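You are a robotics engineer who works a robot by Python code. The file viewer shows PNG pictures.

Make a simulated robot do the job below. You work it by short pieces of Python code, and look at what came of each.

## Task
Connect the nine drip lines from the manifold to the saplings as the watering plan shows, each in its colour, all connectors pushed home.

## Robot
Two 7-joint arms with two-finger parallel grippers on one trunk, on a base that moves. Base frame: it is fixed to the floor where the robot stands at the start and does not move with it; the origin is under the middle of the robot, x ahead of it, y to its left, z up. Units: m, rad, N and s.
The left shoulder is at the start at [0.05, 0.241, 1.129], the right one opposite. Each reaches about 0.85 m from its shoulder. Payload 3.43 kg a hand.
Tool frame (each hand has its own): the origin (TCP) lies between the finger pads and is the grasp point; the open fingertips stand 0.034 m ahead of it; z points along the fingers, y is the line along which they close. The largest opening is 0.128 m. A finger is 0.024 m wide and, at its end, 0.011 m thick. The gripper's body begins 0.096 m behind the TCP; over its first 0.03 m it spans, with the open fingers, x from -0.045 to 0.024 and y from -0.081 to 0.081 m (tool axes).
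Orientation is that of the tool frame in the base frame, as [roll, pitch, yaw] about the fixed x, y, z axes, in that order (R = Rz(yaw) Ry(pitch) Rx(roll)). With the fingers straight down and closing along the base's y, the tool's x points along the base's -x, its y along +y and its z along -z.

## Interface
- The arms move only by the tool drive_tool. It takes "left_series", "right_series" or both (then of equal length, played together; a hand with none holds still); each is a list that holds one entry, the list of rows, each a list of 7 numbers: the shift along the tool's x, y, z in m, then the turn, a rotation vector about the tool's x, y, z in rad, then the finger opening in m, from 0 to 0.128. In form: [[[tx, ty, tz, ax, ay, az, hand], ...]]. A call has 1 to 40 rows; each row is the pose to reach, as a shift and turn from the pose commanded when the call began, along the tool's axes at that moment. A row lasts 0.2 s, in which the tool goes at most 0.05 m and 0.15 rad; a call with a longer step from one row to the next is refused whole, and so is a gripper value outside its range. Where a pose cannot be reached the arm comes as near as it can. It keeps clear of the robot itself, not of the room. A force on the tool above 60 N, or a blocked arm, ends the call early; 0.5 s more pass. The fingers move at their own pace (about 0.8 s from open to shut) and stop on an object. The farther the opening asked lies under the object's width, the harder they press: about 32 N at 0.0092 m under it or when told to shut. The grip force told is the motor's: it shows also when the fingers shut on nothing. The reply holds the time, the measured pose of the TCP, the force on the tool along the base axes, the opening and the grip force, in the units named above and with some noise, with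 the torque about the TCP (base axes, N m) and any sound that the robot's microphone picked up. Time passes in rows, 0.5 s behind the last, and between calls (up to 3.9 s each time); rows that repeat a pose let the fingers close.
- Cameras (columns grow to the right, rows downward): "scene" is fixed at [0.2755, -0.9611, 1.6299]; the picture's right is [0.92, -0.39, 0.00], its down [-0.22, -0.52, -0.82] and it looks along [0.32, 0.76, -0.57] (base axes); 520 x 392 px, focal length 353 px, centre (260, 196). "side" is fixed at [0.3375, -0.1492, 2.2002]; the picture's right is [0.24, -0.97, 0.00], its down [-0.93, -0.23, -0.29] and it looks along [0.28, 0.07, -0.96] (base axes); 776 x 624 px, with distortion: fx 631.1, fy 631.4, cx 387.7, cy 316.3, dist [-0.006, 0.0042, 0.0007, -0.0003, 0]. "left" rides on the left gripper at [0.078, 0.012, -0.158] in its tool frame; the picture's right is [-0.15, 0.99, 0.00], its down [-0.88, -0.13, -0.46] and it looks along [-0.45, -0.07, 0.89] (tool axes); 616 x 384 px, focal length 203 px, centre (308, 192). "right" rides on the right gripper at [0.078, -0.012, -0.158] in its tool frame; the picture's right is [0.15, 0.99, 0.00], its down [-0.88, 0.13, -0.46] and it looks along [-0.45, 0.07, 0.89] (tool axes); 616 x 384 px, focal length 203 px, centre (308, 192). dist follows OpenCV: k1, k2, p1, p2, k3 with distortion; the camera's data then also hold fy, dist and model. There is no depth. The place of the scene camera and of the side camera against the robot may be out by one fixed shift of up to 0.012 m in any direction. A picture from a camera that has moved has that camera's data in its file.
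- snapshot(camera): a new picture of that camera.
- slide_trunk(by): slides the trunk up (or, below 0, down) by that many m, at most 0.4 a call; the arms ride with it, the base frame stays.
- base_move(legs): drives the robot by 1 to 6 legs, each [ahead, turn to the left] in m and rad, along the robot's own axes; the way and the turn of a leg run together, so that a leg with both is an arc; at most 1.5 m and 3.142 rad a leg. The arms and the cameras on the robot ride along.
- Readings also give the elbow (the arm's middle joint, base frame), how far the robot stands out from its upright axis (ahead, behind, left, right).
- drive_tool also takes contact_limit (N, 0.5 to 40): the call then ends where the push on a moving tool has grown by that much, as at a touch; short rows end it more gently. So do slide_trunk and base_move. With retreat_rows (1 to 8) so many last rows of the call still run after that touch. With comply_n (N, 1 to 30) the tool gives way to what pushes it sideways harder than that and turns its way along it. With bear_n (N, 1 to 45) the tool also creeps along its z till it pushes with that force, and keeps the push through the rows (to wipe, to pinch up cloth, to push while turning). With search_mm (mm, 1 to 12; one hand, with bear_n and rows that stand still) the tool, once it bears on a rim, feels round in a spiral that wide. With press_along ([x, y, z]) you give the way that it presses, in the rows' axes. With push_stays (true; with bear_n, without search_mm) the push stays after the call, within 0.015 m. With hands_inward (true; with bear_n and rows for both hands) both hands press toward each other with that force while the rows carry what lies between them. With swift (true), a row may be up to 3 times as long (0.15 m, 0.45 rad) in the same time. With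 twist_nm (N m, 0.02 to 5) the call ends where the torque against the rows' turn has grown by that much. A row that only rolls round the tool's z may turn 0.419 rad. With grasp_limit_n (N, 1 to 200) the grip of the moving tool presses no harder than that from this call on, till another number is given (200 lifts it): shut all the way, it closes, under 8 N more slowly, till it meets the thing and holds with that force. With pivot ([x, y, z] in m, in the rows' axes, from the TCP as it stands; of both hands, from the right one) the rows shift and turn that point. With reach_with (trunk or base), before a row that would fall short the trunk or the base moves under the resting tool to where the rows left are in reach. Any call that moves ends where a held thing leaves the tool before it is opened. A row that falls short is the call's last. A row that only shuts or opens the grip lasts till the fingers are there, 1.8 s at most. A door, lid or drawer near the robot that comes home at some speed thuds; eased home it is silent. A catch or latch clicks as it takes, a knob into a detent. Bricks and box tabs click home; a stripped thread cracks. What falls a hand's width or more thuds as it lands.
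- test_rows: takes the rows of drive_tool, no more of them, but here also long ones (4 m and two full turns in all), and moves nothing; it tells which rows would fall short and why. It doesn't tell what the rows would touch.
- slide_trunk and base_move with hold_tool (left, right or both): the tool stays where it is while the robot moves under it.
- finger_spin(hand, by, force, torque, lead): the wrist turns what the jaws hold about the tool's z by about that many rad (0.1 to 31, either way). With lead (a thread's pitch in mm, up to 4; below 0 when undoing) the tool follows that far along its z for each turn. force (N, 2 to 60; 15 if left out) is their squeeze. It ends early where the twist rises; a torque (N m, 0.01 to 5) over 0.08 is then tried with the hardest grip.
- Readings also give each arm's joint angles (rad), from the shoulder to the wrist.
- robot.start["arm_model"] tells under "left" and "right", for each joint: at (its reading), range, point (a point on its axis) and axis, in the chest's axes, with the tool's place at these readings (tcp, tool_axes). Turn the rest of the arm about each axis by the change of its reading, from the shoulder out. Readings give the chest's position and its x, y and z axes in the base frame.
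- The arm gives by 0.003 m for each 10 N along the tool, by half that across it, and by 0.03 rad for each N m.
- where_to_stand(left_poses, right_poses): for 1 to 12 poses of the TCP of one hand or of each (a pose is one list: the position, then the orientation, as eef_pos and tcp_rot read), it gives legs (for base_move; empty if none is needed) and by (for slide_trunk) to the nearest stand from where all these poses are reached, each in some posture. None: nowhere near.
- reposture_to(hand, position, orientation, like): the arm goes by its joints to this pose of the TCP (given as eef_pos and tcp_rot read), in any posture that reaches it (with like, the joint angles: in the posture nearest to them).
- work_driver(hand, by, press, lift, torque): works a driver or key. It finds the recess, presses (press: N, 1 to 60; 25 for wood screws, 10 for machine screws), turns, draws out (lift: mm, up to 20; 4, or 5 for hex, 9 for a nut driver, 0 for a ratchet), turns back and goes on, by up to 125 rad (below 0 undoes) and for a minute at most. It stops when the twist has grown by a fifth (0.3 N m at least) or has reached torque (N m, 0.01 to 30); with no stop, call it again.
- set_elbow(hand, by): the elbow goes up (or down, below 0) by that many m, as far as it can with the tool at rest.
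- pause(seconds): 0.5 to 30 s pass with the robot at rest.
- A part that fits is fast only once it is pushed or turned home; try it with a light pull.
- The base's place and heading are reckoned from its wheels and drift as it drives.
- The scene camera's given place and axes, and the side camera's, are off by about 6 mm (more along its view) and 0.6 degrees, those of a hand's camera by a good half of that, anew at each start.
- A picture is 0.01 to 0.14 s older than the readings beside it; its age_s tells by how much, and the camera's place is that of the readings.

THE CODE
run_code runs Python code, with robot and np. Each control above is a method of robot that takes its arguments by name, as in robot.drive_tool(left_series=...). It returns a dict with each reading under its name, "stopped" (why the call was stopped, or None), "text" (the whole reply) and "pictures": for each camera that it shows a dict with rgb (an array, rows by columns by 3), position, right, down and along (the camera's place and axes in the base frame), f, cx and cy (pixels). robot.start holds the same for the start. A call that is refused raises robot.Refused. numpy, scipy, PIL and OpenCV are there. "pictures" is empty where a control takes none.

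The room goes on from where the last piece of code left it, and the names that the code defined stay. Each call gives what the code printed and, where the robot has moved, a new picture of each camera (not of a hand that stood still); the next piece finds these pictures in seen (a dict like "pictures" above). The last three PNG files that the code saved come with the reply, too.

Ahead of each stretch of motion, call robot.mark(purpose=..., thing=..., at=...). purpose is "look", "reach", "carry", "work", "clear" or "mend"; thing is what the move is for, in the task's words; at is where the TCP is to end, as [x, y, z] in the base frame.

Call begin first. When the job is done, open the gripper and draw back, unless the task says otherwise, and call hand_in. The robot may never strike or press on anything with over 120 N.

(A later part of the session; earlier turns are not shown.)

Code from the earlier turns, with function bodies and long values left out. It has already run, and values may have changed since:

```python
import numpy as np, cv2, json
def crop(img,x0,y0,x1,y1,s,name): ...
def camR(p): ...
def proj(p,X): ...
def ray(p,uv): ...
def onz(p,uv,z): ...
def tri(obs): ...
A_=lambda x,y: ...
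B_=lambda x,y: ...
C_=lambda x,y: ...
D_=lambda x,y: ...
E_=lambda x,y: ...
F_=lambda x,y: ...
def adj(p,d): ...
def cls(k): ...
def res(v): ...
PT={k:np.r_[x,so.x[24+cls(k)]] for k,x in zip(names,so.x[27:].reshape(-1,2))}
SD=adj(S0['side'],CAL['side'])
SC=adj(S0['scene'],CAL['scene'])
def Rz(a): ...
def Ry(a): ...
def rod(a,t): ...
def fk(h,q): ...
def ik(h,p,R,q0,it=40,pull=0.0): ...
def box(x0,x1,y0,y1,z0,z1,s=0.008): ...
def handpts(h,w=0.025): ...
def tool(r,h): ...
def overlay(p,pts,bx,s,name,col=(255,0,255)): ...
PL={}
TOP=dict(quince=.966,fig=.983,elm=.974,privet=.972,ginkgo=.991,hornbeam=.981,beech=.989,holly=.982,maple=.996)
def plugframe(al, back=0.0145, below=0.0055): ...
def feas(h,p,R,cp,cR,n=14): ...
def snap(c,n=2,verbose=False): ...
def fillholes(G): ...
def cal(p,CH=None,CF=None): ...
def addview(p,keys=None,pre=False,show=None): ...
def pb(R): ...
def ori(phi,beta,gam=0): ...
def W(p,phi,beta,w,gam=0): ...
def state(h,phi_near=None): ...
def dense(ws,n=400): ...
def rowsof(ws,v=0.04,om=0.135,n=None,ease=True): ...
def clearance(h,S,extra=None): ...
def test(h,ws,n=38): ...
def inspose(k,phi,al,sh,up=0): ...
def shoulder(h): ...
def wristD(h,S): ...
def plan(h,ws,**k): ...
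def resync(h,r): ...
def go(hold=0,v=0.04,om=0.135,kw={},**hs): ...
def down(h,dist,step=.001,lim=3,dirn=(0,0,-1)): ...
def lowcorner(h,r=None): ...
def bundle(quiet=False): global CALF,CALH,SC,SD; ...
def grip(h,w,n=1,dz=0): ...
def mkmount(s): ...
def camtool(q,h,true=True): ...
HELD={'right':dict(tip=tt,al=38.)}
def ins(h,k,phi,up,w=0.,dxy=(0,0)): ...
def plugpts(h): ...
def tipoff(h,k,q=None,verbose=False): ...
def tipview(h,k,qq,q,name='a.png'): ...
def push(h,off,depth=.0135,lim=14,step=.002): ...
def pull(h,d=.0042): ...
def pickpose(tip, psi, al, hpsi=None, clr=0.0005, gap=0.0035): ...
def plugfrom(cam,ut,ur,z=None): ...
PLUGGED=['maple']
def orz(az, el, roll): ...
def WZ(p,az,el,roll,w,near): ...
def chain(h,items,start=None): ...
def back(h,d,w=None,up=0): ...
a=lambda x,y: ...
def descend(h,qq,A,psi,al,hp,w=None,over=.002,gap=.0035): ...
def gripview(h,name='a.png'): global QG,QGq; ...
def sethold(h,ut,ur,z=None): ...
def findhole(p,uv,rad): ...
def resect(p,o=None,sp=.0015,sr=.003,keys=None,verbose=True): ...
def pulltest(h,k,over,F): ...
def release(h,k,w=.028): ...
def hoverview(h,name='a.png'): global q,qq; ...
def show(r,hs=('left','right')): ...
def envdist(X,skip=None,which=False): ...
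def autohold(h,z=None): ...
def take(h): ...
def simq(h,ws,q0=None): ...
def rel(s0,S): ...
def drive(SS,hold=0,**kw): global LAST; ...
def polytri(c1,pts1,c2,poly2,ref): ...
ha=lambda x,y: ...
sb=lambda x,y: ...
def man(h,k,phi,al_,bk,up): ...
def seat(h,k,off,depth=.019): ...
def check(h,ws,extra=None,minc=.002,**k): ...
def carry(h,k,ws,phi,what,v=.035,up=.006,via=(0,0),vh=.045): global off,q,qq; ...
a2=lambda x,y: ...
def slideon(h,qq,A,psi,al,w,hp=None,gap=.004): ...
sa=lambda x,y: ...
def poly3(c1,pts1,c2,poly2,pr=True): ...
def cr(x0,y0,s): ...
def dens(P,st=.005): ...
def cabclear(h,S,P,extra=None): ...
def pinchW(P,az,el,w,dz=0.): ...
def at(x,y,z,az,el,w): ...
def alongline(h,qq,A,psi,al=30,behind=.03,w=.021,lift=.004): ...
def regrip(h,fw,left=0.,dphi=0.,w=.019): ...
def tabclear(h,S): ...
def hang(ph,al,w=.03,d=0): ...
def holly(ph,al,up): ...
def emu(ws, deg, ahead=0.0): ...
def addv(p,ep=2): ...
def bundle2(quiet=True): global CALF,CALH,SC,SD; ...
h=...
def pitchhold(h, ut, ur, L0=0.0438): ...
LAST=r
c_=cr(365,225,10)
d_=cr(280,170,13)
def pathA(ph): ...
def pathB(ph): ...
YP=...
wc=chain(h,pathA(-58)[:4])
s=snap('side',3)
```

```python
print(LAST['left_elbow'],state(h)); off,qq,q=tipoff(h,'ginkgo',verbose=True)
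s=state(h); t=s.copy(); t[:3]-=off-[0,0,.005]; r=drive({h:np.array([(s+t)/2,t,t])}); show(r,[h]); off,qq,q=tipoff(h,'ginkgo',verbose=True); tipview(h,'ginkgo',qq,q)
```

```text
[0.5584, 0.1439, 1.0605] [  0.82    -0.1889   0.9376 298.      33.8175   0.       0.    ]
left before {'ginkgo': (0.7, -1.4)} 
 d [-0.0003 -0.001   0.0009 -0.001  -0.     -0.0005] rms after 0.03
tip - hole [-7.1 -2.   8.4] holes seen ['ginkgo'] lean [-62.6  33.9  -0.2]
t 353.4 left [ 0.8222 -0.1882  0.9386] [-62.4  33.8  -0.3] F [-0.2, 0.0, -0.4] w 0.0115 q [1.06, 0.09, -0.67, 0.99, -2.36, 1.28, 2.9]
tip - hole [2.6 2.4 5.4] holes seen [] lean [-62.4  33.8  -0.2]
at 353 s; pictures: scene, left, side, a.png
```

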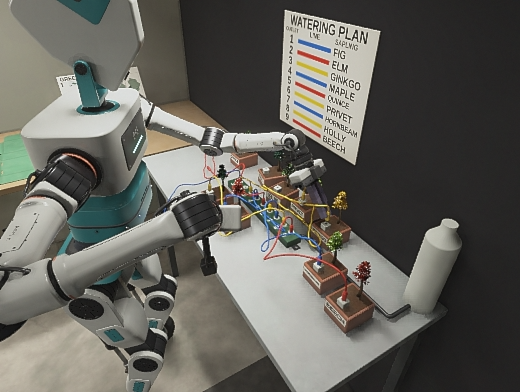

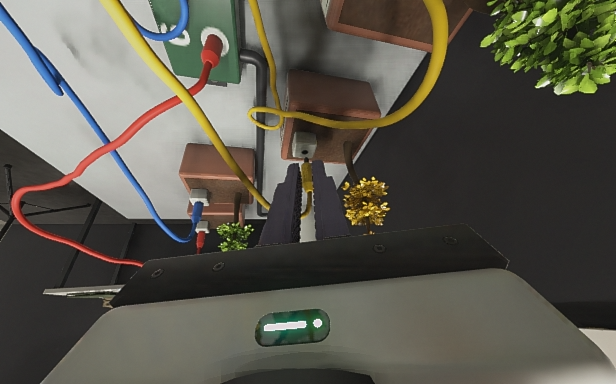

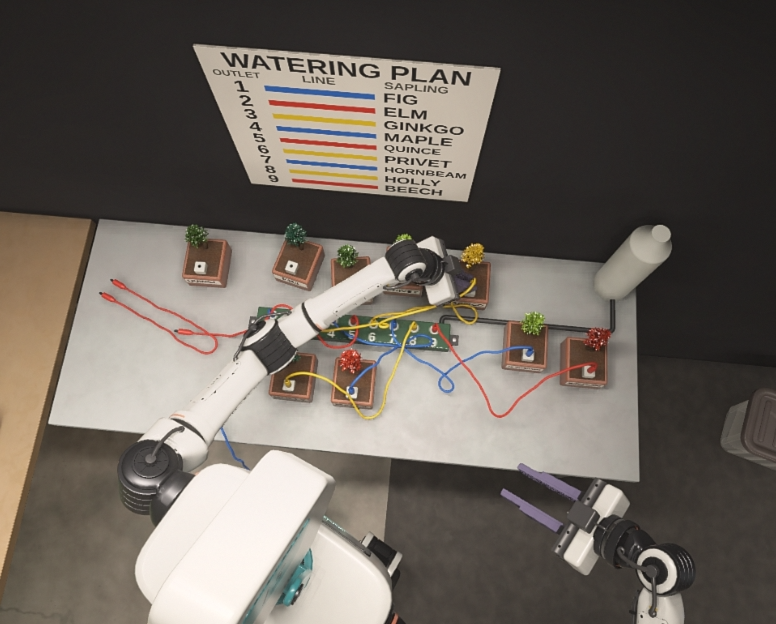

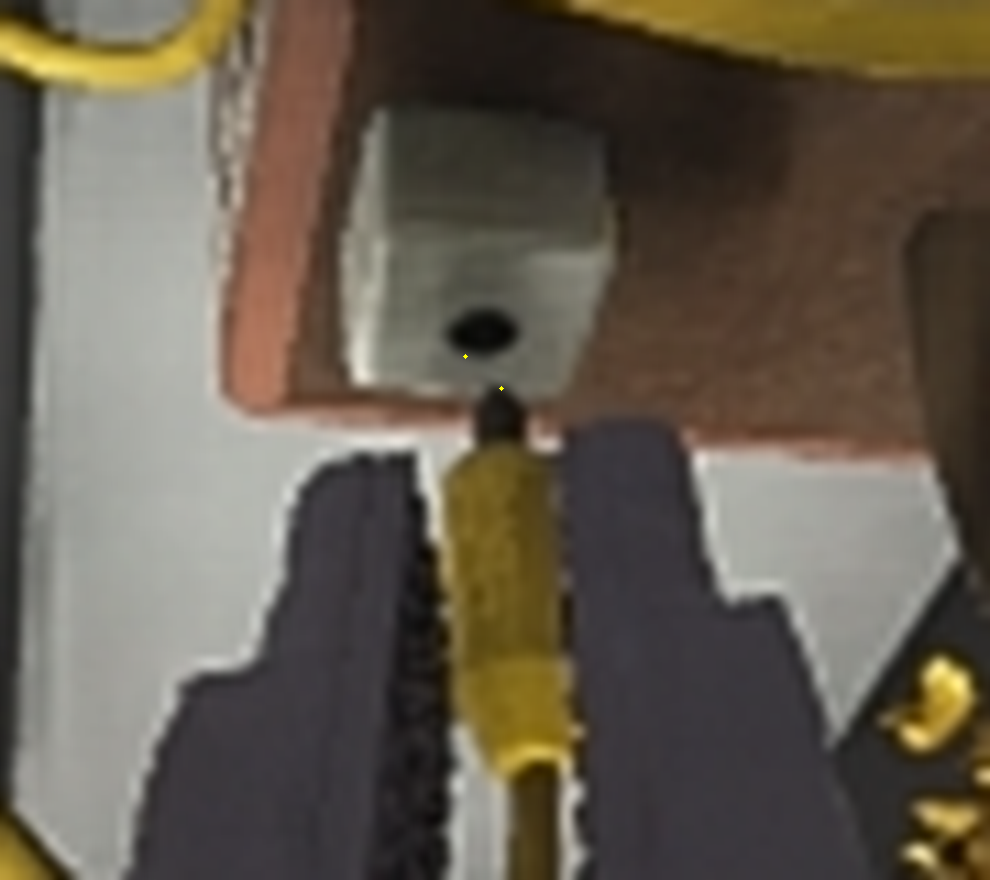

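```python
print(LAST['left_elbow'],TOP['holly'])
def elbow(h,q_):
    C=np.array(LAST['chest axes']).T; x,Rc,pts,axs=fk(h,q_); return np.array(LAST['chest position'])+C@pts[3],C@axs[3]
print(elbow(h,np.array(LAST['left_joint angles'])))
s=state(h); t=s.copy(); t[2]-=.024; Q=simq(h,[t]); print(Q[-1],elbow(h,Q[-1][:7]))
s2=snap('scene',6); crop(s2['rgb'],185,115,265,195,13,'d.png'); pR=snap('right',3); crop(pR['rgb'],250,110,400,230,8,'b.png')
```

```text
[0.5611, 0.1415, 1.0656] 0.982
(array([0.5609, 0.1424, 1.0663]), array([-0.4953, -0.6524, -0.5735]))
[ 1.0304  0.0763 -0.6727  0.9296 -2.3751  1.2118  2.8757  0.    ] (array([0.5562, 0.1398, 1.0591]), array([-0.5183, -0.6419, -0.565 ]))
at 353 s; pictures: d.png, b.png
```

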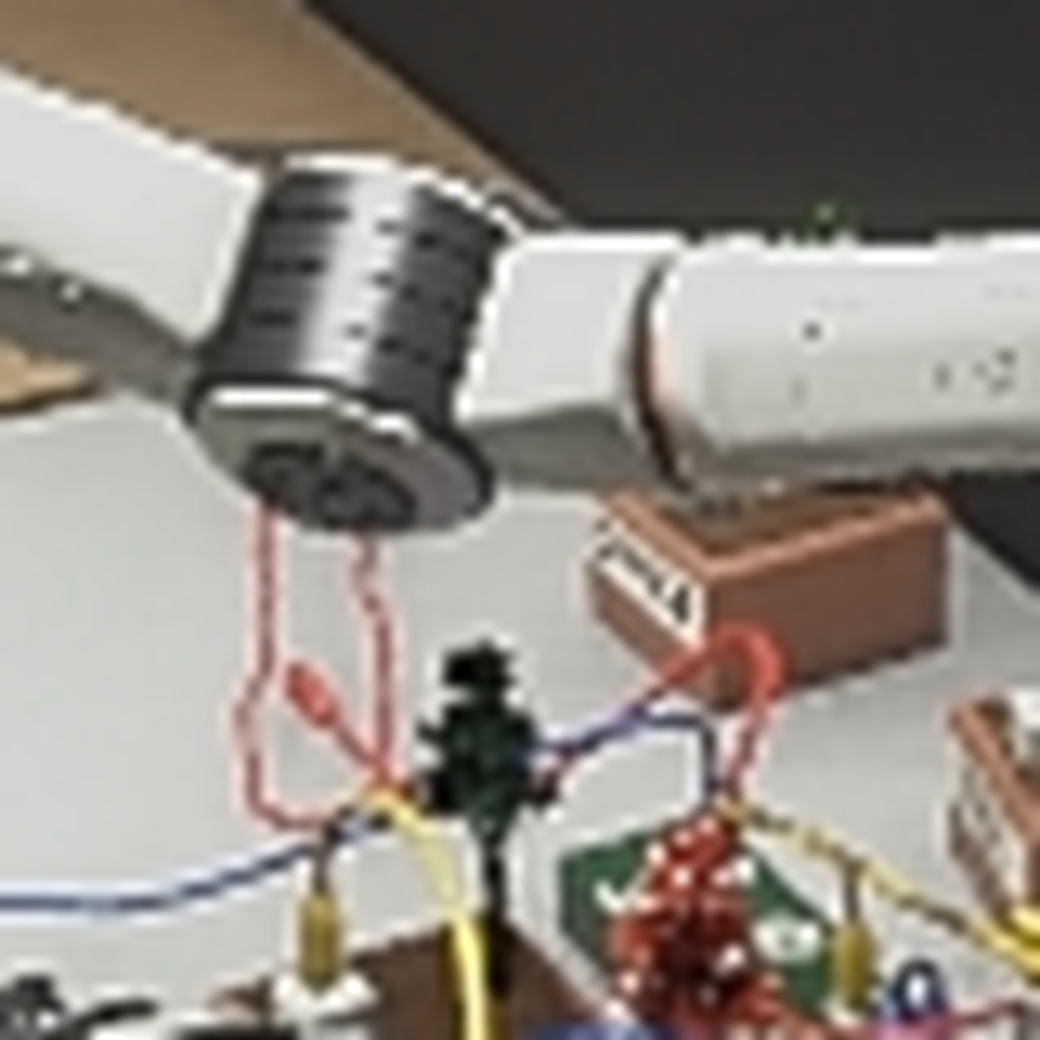

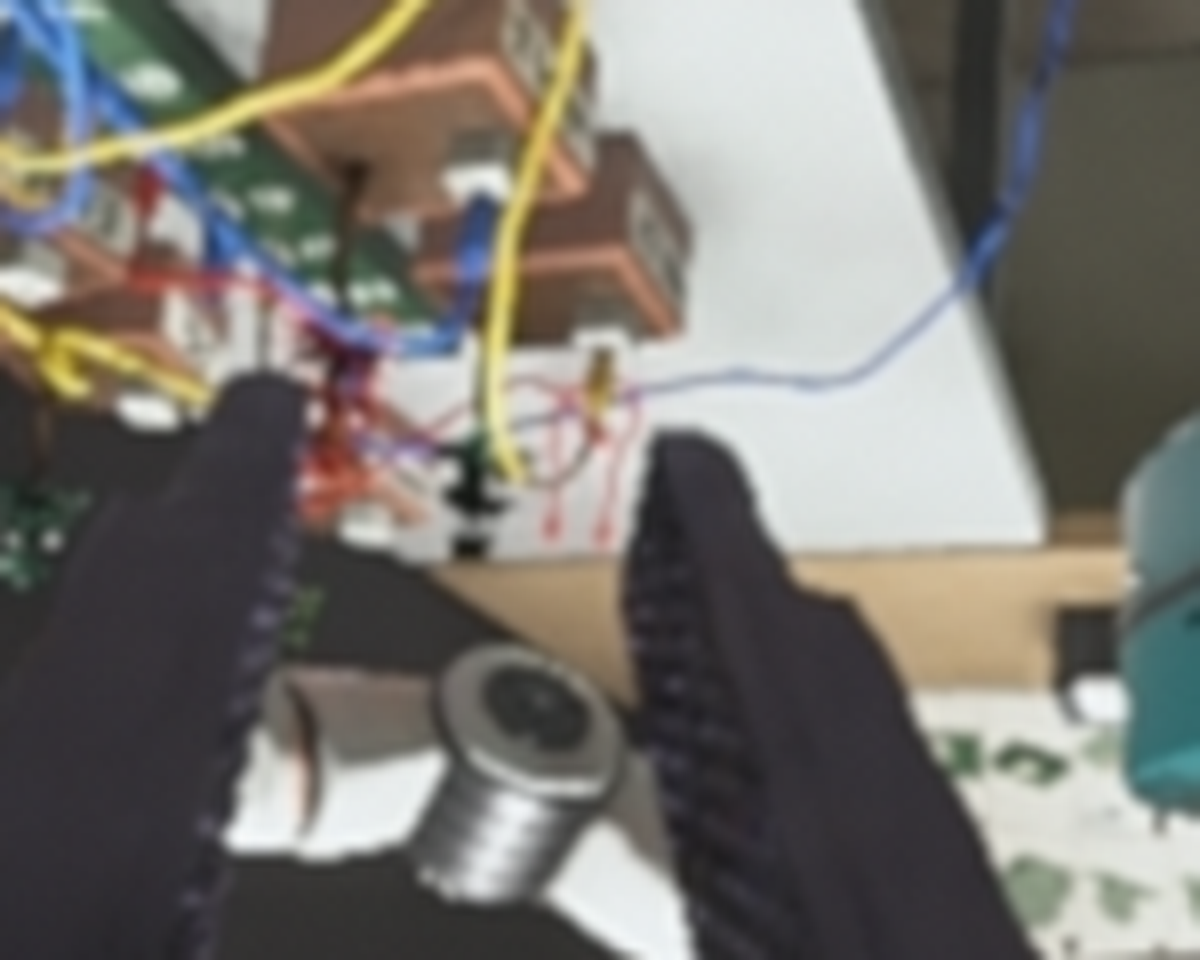

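```python
def manoff(h,k,xy,sp=.0015,sr=.003):
    pt,Rt=camtool(qq,h); u=proj(qq,pt+Rt@HELD[h]['tip'])[0]; x0,y0=int(u[0])-45,int(u[1])-35
    q2,_,_=resect(q,o={k:np.array([x0+xy[0]/11,y0+xy[1]/11])},sp=sp,sr=sr); pt,Rt=camtool(q2,h); o_=pt+Rt@HELD[h]['tip']-PT[k]; print(o_*1000); return o_
off=manoff(h,'ginkgo',(482,331))
SKIP='ginkgo'; ok=seat(h,'ginkgo',off); SKIP=None; print(ok,LAST['left_elbow'])
```

```text
left before {'ginkgo': (1.6, -2.3)} 
 d [-0.0009 -0.0021  0.0012 -0.0015  0.0002 -0.0009] rms after 0.05
[1.4779 0.1095 6.8735]
t 356.0 left [ 0.8216 -0.1861  0.9274] [-62.2  34.3  -0.1] F [-1.8, 2.5, 1.2] w 0.0114 q [1.03, 0.09, -0.67, 0.99, -2.37, 1.25, 2.9]
  STOP stopped in row 11 (left hand): the force on the tool changed by as much as was asked; the 
tip - hole [ 1.6 -0.3 -3.5] holes seen [] lean [-62.5  34.2  -0.1]
NOT HOME
False [0.5607, 0.1397, 1.0608]
at 356 s; pictures: scene, left, side, a.png
```

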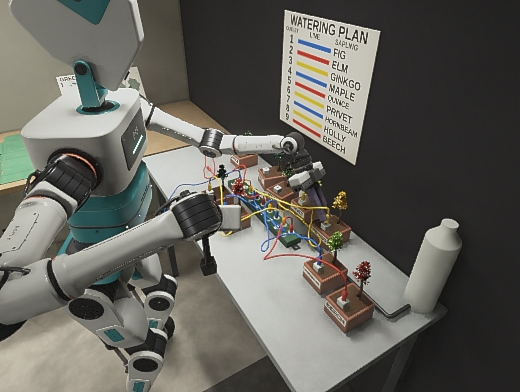

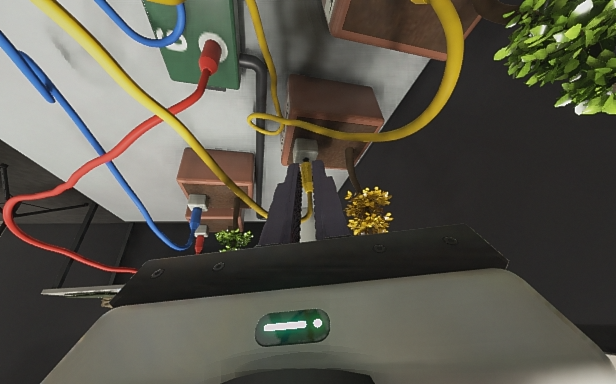

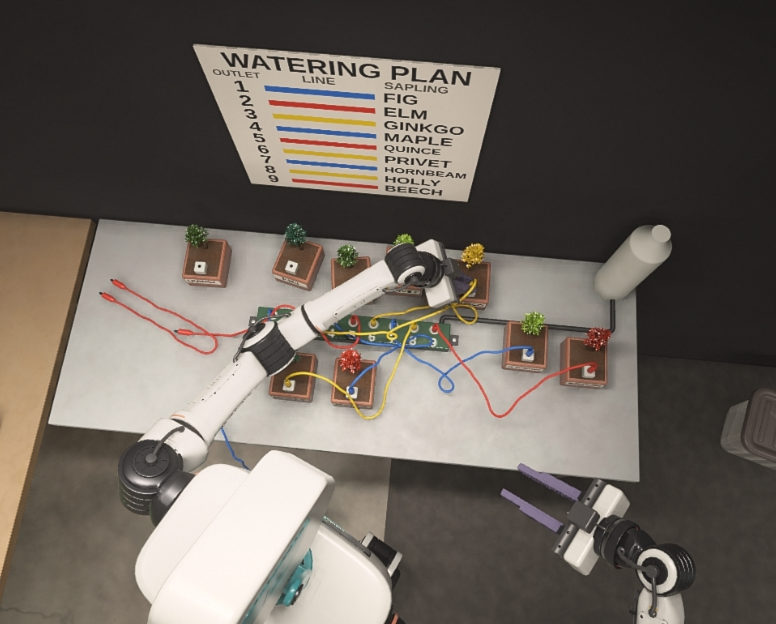

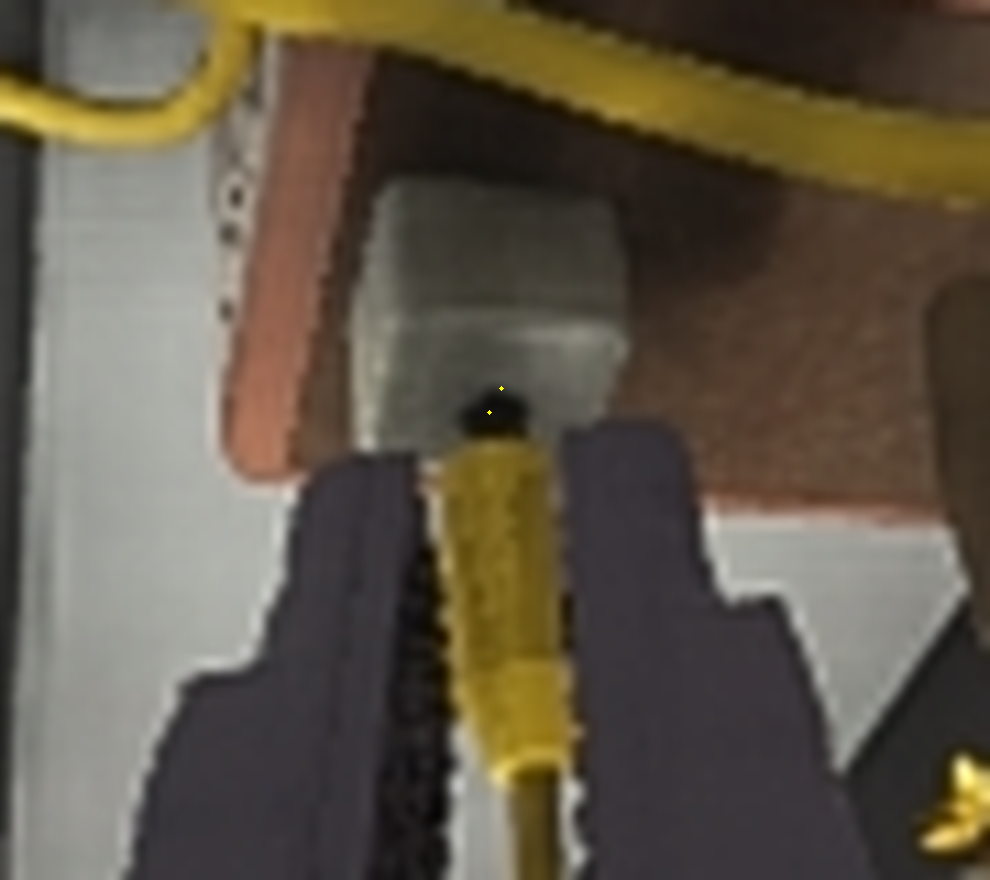

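```python
print(robot.pause(seconds=.5)['left_mean force'])
s=state(h); s1=s.copy(); s1[:3]+=[-.0012,.0007,0]
S=[s1]+[s1+np.r_[0,0,-z,0,0,0,0] for z in np.arange(.0015,.0145,.0015)]
r=drive({h:np.array(S)},contact_limit=15); show(r,[h]); o2,qq,q=tipoff(h,'ginkgo'); tipview(h,'ginkgo',qq,q)
```

```text
[-1.55, 0.72, -0.22]
t 359.1 left [ 0.8203 -0.187   0.9198] [-62.5  34.9   0. ] F [0.5, -0.7, 7.2] w 0.0114 q [1.02, 0.1, -0.68, 1.0, -2.37, 1.23, 2.9]
   {'heard': 'snap'}
tip - hole [  2.2   0.3 -11.7] holes seen [] lean [-62.4  34.9   0. ]
at 359 s; pictures: scene, left, side, a.png
```

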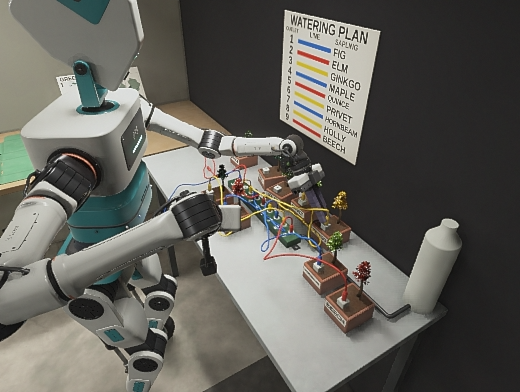

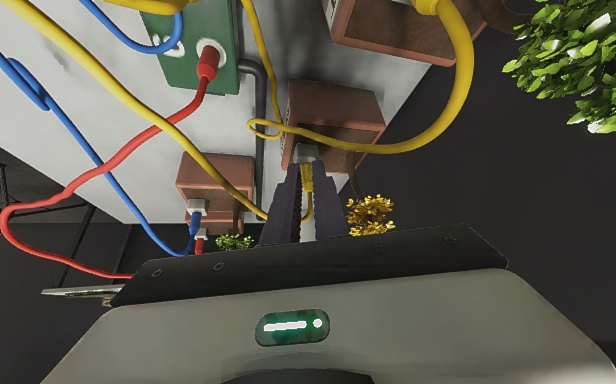

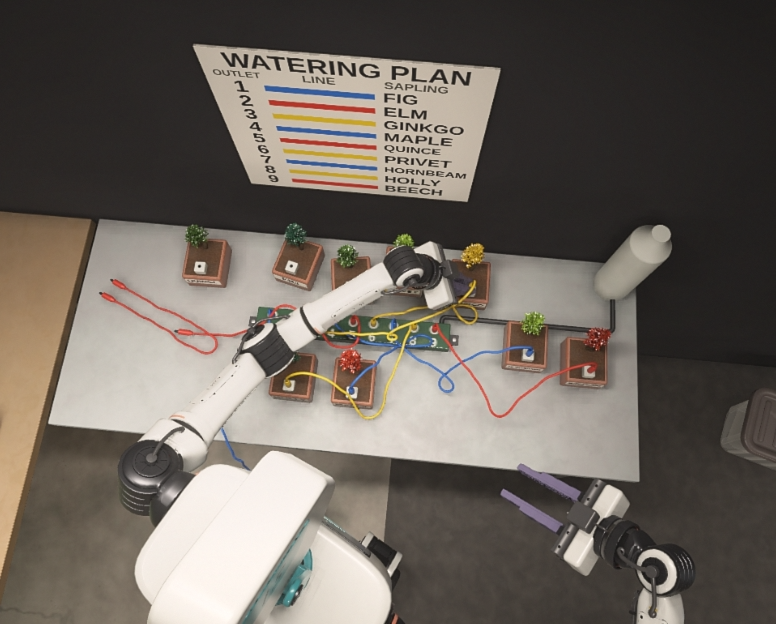

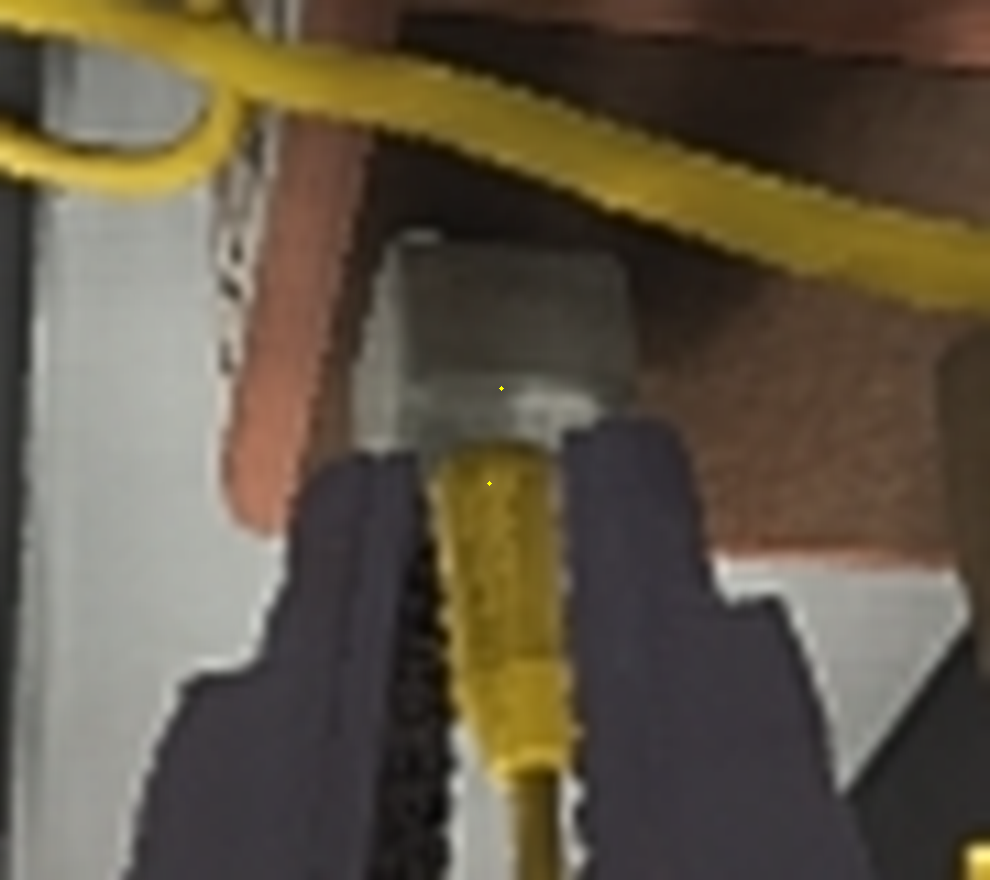

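```python
r=pull(h,.0055); o3,qq,q=tipoff(h,'ginkgo')
if r['left_mean force'][2]>-1.2: r=pull(h,.0015); o3,qq,q=tipoff(h,'ginkgo')
tipview(h,'ginkgo',qq,q)
```

```text
t 359.9 left [ 0.8202 -0.1872  0.9199] [-62.3  34.7   0.2] F [3.61, -1.88, 0.88] w 0.0114 q [1.02, 0.1, -0.68, 1.0, -2.37, 1.23, 2.91]
tip - hole [  1.7  -0.9 -11.4] holes seen [] lean [-62.4  34.6   0.2]
t 360.8 left [ 0.82   -0.187   0.9201] [-62.4  34.4  -0. ] F [1.99, -1.73, -1.01] w 0.0114 q [1.02, 0.1, -0.68, 1.0, -2.37, 1.24, 2.9]
tip - hole [  2.2   0.2 -10.6] holes seen [] lean [-62.4  34.4   0.1]
at 361 s; pictures: scene, side, a.png
```

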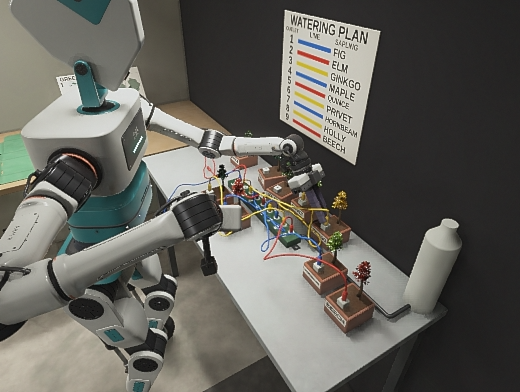

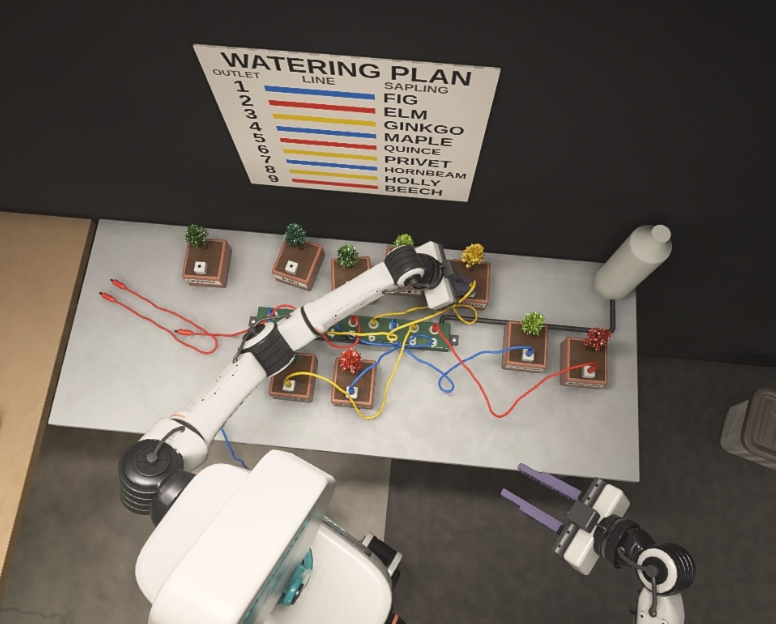

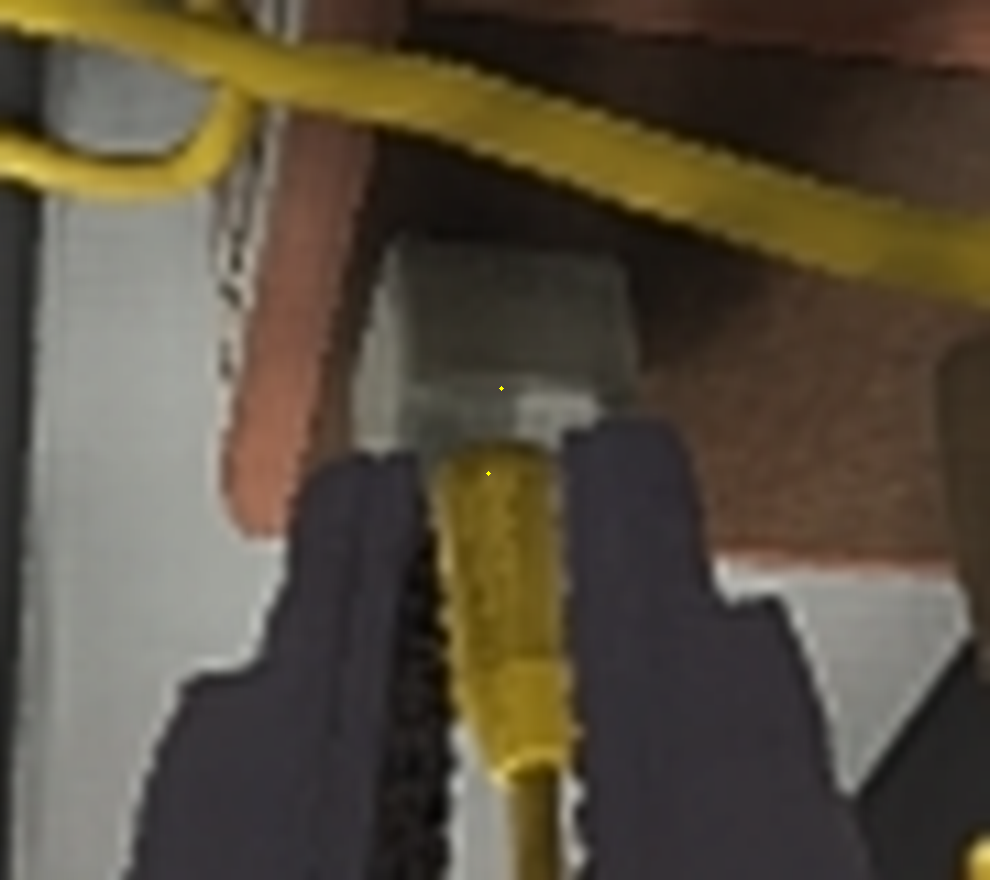

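```python
r=pull(h,.0018); held=r['left_mean force'][2]<-1.8 and r['left_eef_pos'][2]<.9215; print('holds',held)
if held:
    PLUGGED.append('ginkgo')
    A,psi=PL['Ra1']; p,R,sh,dd=pickpose(A,psi,31,70); t=W(p+[-.004,-.01,.03],70-180,31-90,.026)
    ws=chain(h,[back(h,.03,w=.024,up=.008),W([.78,-.12,1.04],-72,32,.024),W([.73,.06,1.08],-88,22,.024),W([.68,.30,1.06],-100,-5,.026),W([.655,.48,.95],-108,-35,.026),t])
    SKIP='ginkgo'; okc=check(h,ws); SKIP=None
    if okc:
        release(h,'ginkgo',w=.024); robot.mark(purpose='reach',thing='connector of the last red line',at=p.tolist())
        go(left=ws); hoverview(h); s=snap('side',3); crop(s['rgb'],60,220,500,480,3.4,'c.png'); s2=snap('scene',4); crop(s2['rgb'],170,110,350,260,7,'d.png')
```

```text
t 361.7 left [ 0.8198 -0.1868  0.9202] [-62.3  34.1   0. ] F [2.81, -1.59, -2.37] w 0.0114 q [1.02, 0.1, -0.68, 1.0, -2.37, 1.24, 2.91]
holds True
left rows 25 wristD [0.349, 0.546] clear (0.0167, 'c_ginkgo', 0) | every row is in reach
released 0.0237 [0.2, 0.3, 0.0] None
t 368.1 left [0.6605 0.5574 0.8619] [-110.6  -59.2   -0.4] F [1.0, -0.6, -0.9] w 0.0256 q [0.77, 1.55, -1.53, 1.86, -2.77, 1.49, 2.38]
holes []
at 368 s; pictures: scene, left, side, a.png, c.png, d.png
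```

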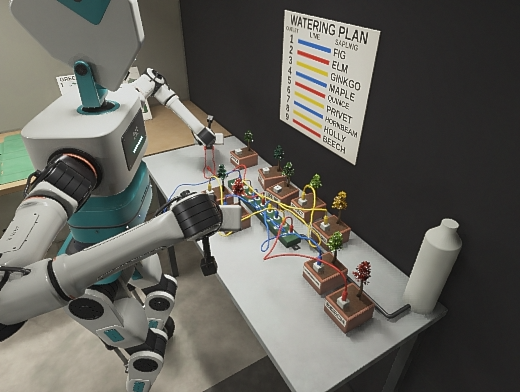

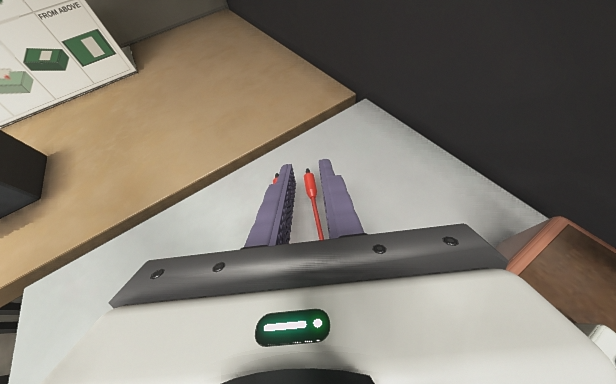

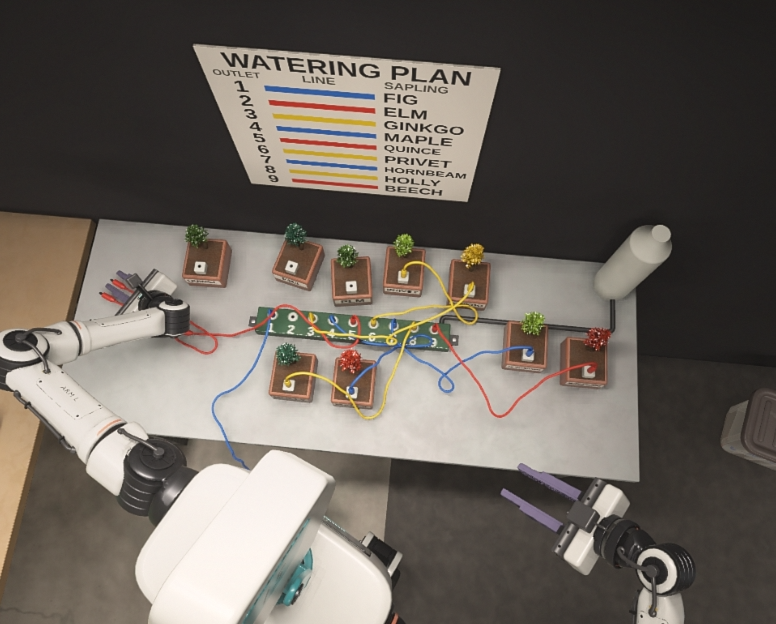

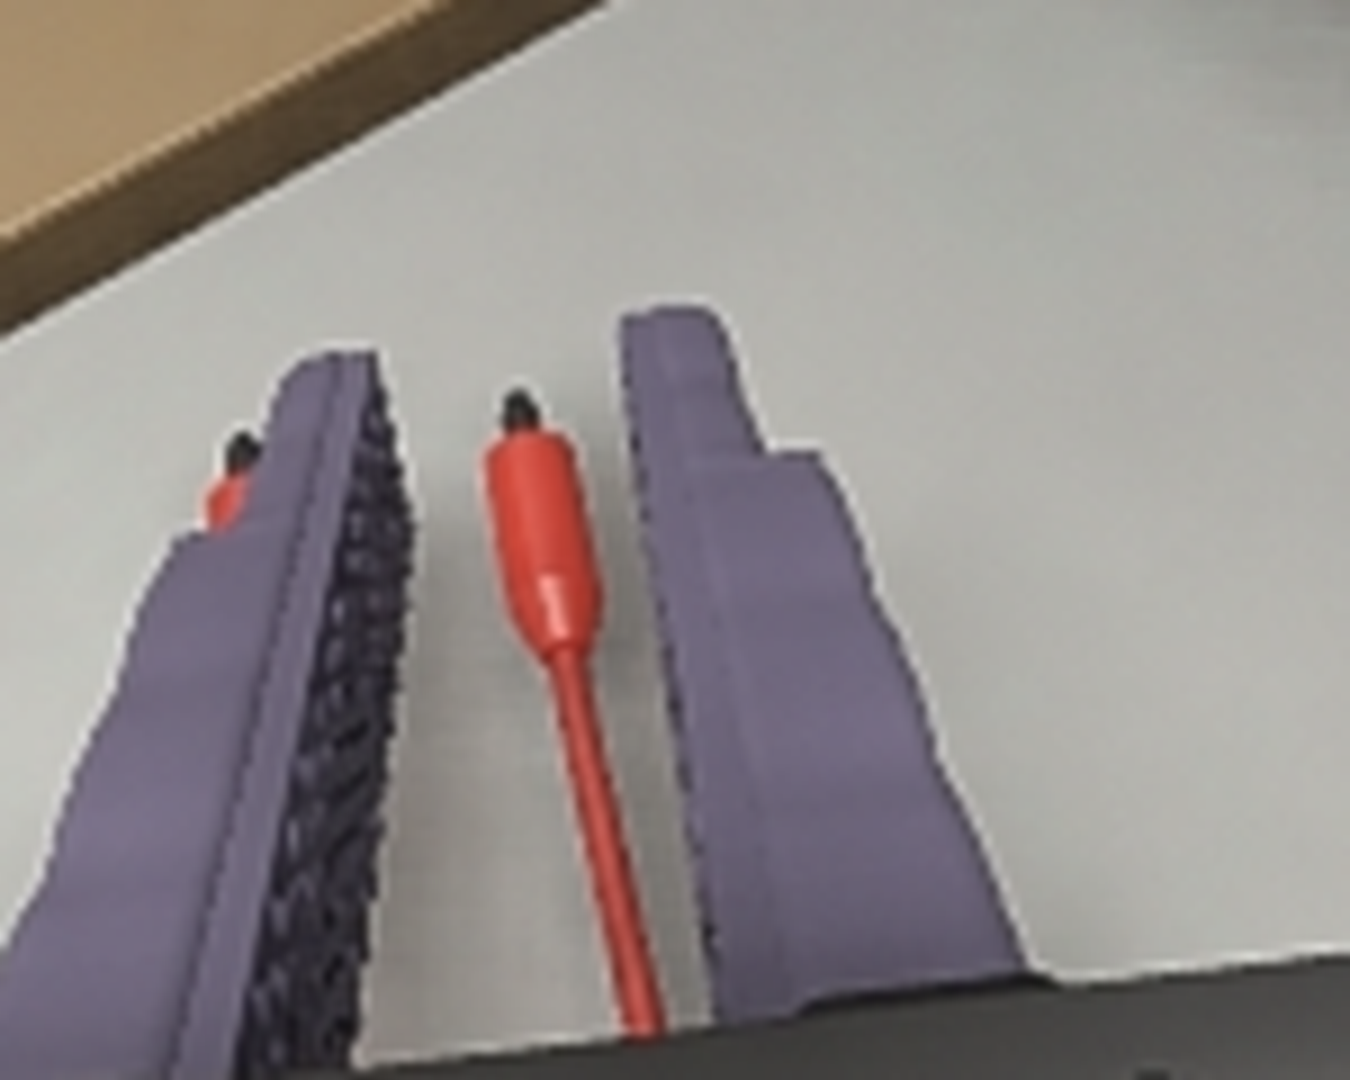

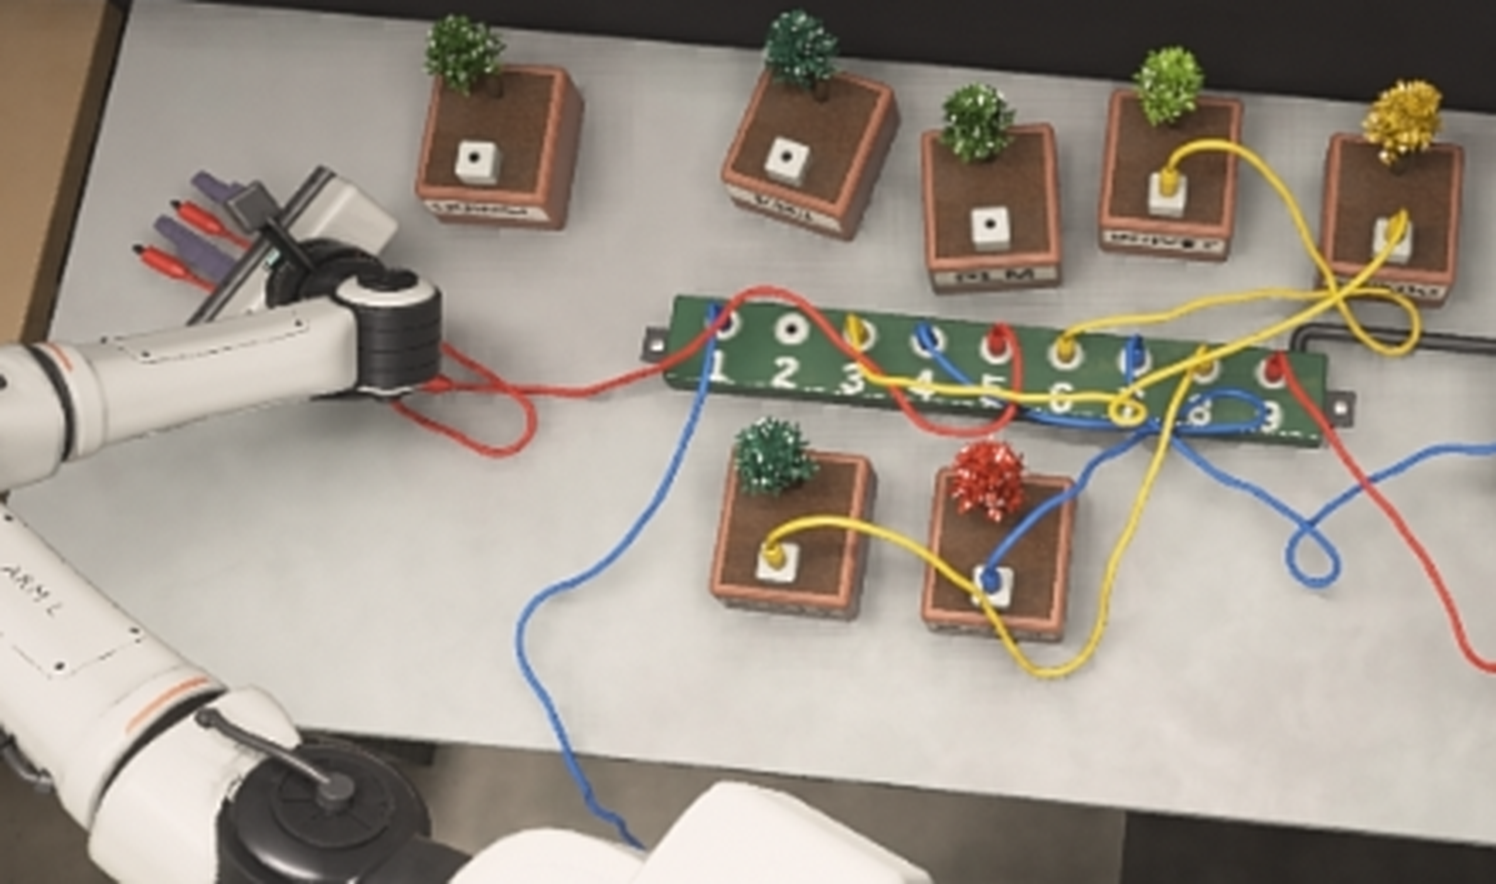

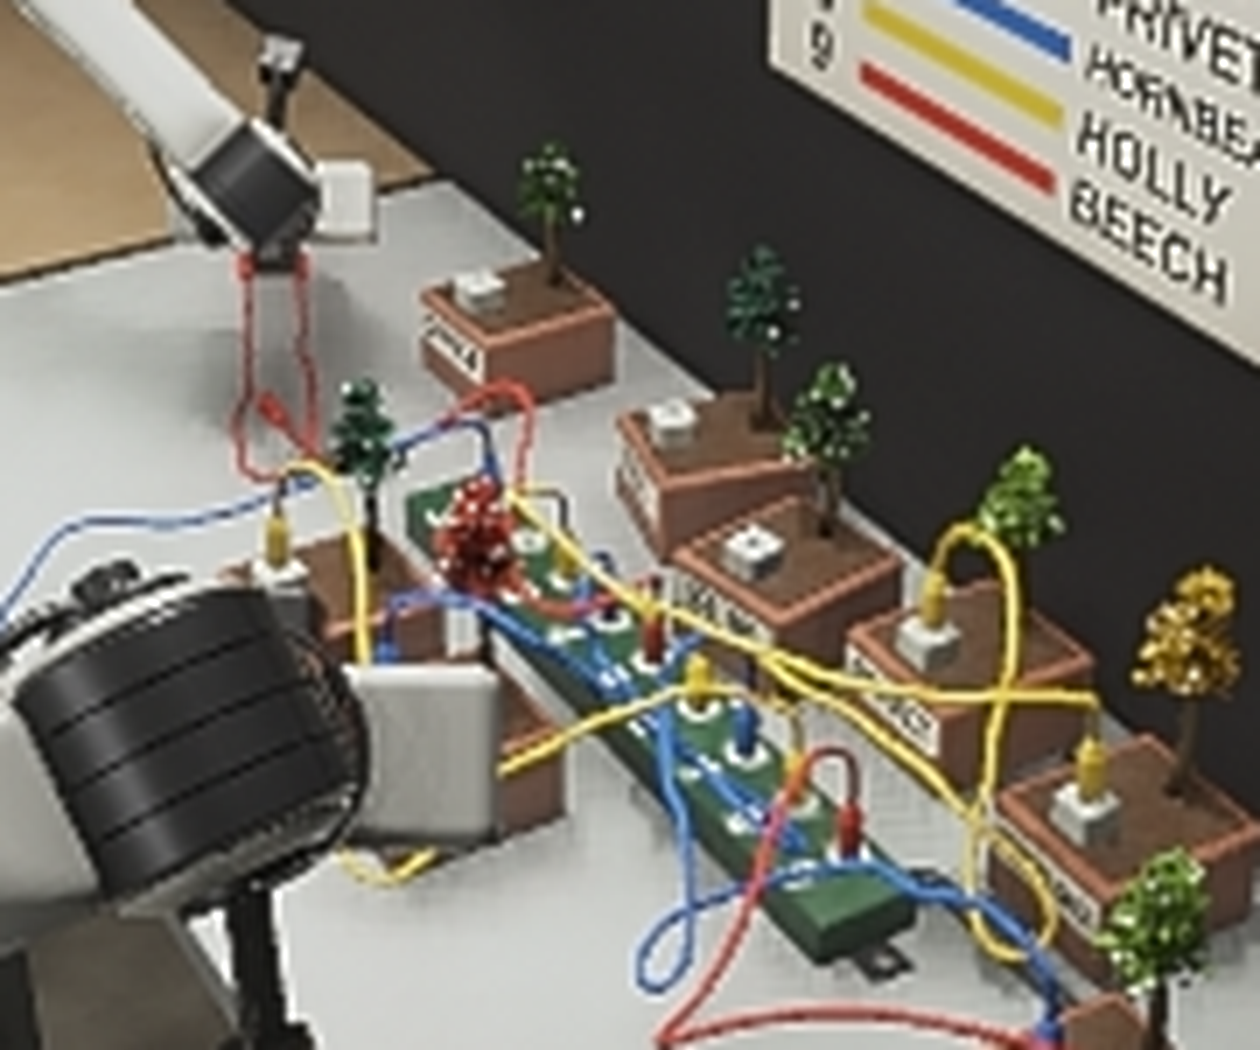

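```python
A,psi=plugfrom(qq,a(516,389),a(565,650)); hp,al=70,27
d_=np.array([np.cos(np.radians(hp)),np.sin(np.radians(hp)),0]); n_=np.array([-d_[1],d_[0],0])
p,R,sh,dd=pickpose(A,psi,al,hp)
if check(h,chain(h,[W(p,hp-180,al-90,.023)])):
    r=descend(h,qq,A+n_*.0012,psi,al,hp,w=.023,gap=.005)
    if r is not None: print(take(h))
```

```text
plug [0.6805 0.6174 0.8076] 73.8 len 0.0442
left rows 3 wristD [0.409, 0.431] clear (0.023, 'p_quince', 1) | every row is in reach
target [0.6638 0.5695 0.8271] shift [  4.4  13.4 -34.4] clear (0.0243, 'p_quince', 0)
t 370.6 left [0.6642 0.57   0.8261] [-110.2  -63.    -0. ] F [0.3, -0.4, -0.3] w 0.0236 q [0.7, 1.44, -1.57, 1.72, -2.85, 1.48, 2.47]
t 371.3 left [0.6642 0.57   0.826 ] [-110.2  -63.    -0. ] F [-0.12, -0.12, 0.25] w 0.0117 q [0.7, 1.44, -1.57, 1.72, -2.85, 1.48, 2.47]
C1 [0.6724 0.5934 0.7997] [-110.5  -63.    -0.2] []
tip [0.0063 0.0004 0.0524] planned [0.0061 0.     0.0538] al 27.0 gap 0.0038
True
at 371 s; pictures: scene, left, side, g.png
```

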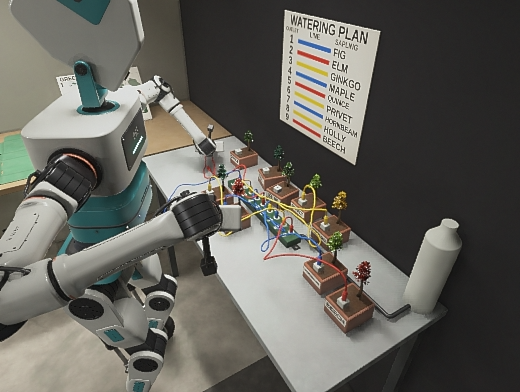

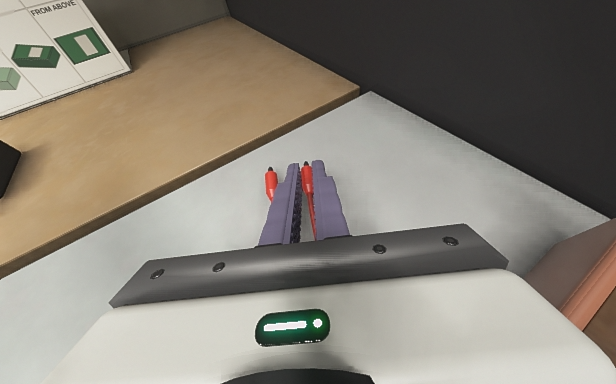

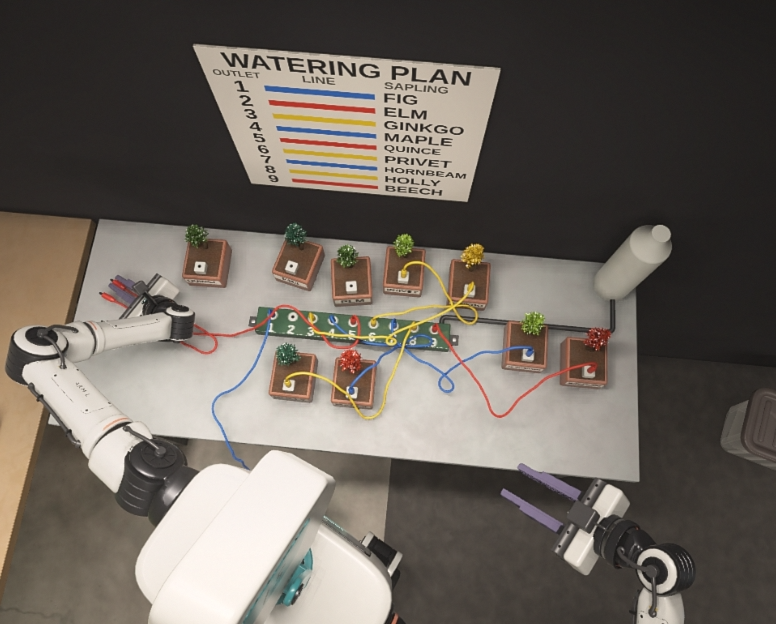

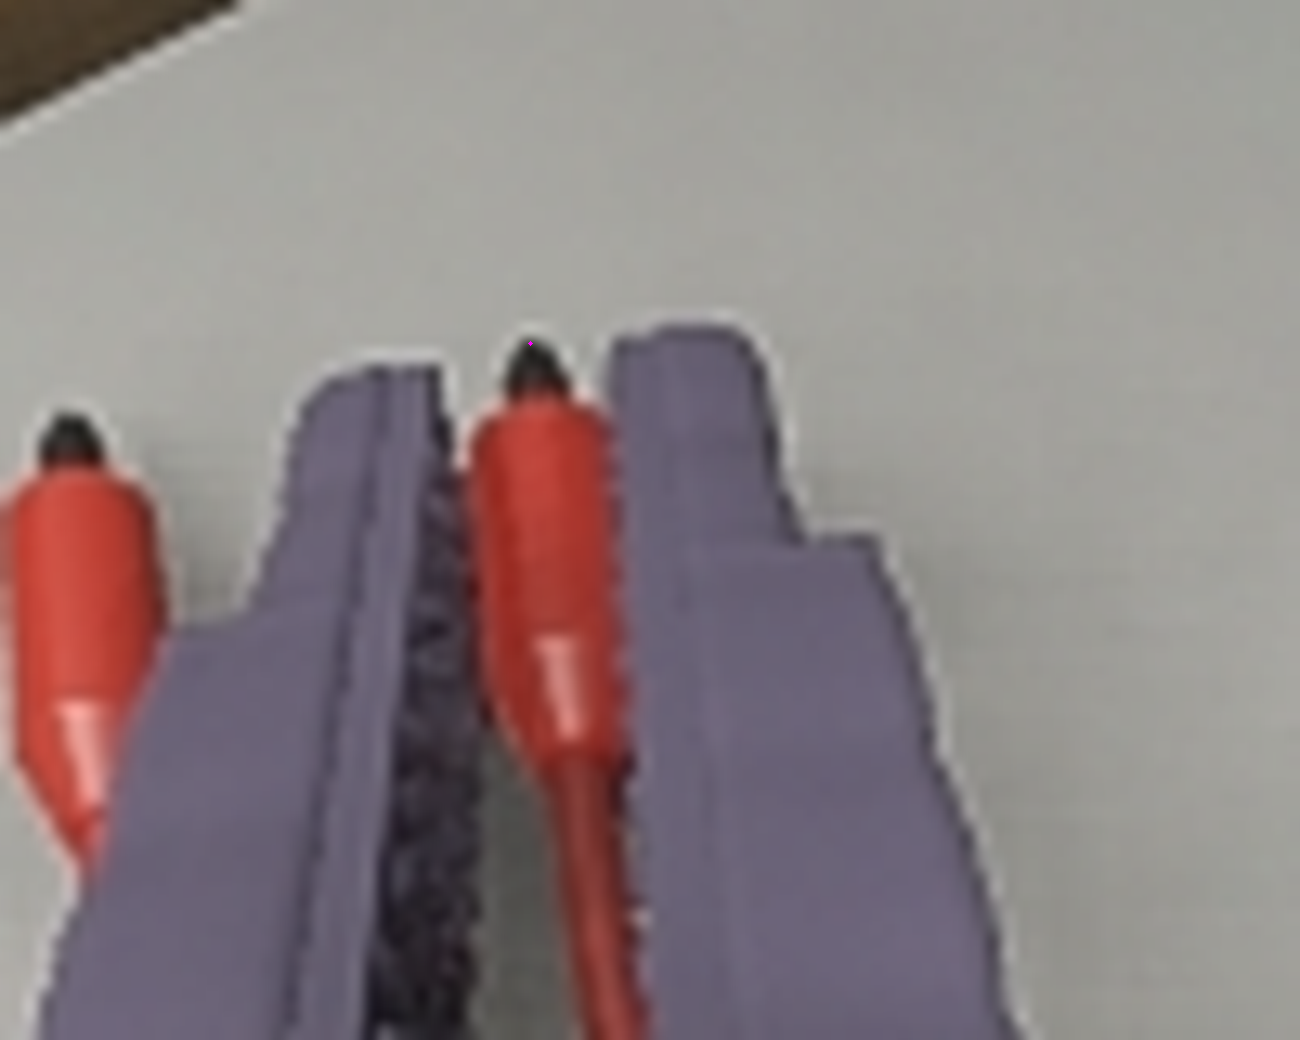

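```python
import inspect
print(state('left') if 'state' in globals() else None)
```

```text
[  0.664    0.5717   0.8225 250.     -63.       0.       0.    ]
at 371 s; pictures: none, as the robot has not moved
```

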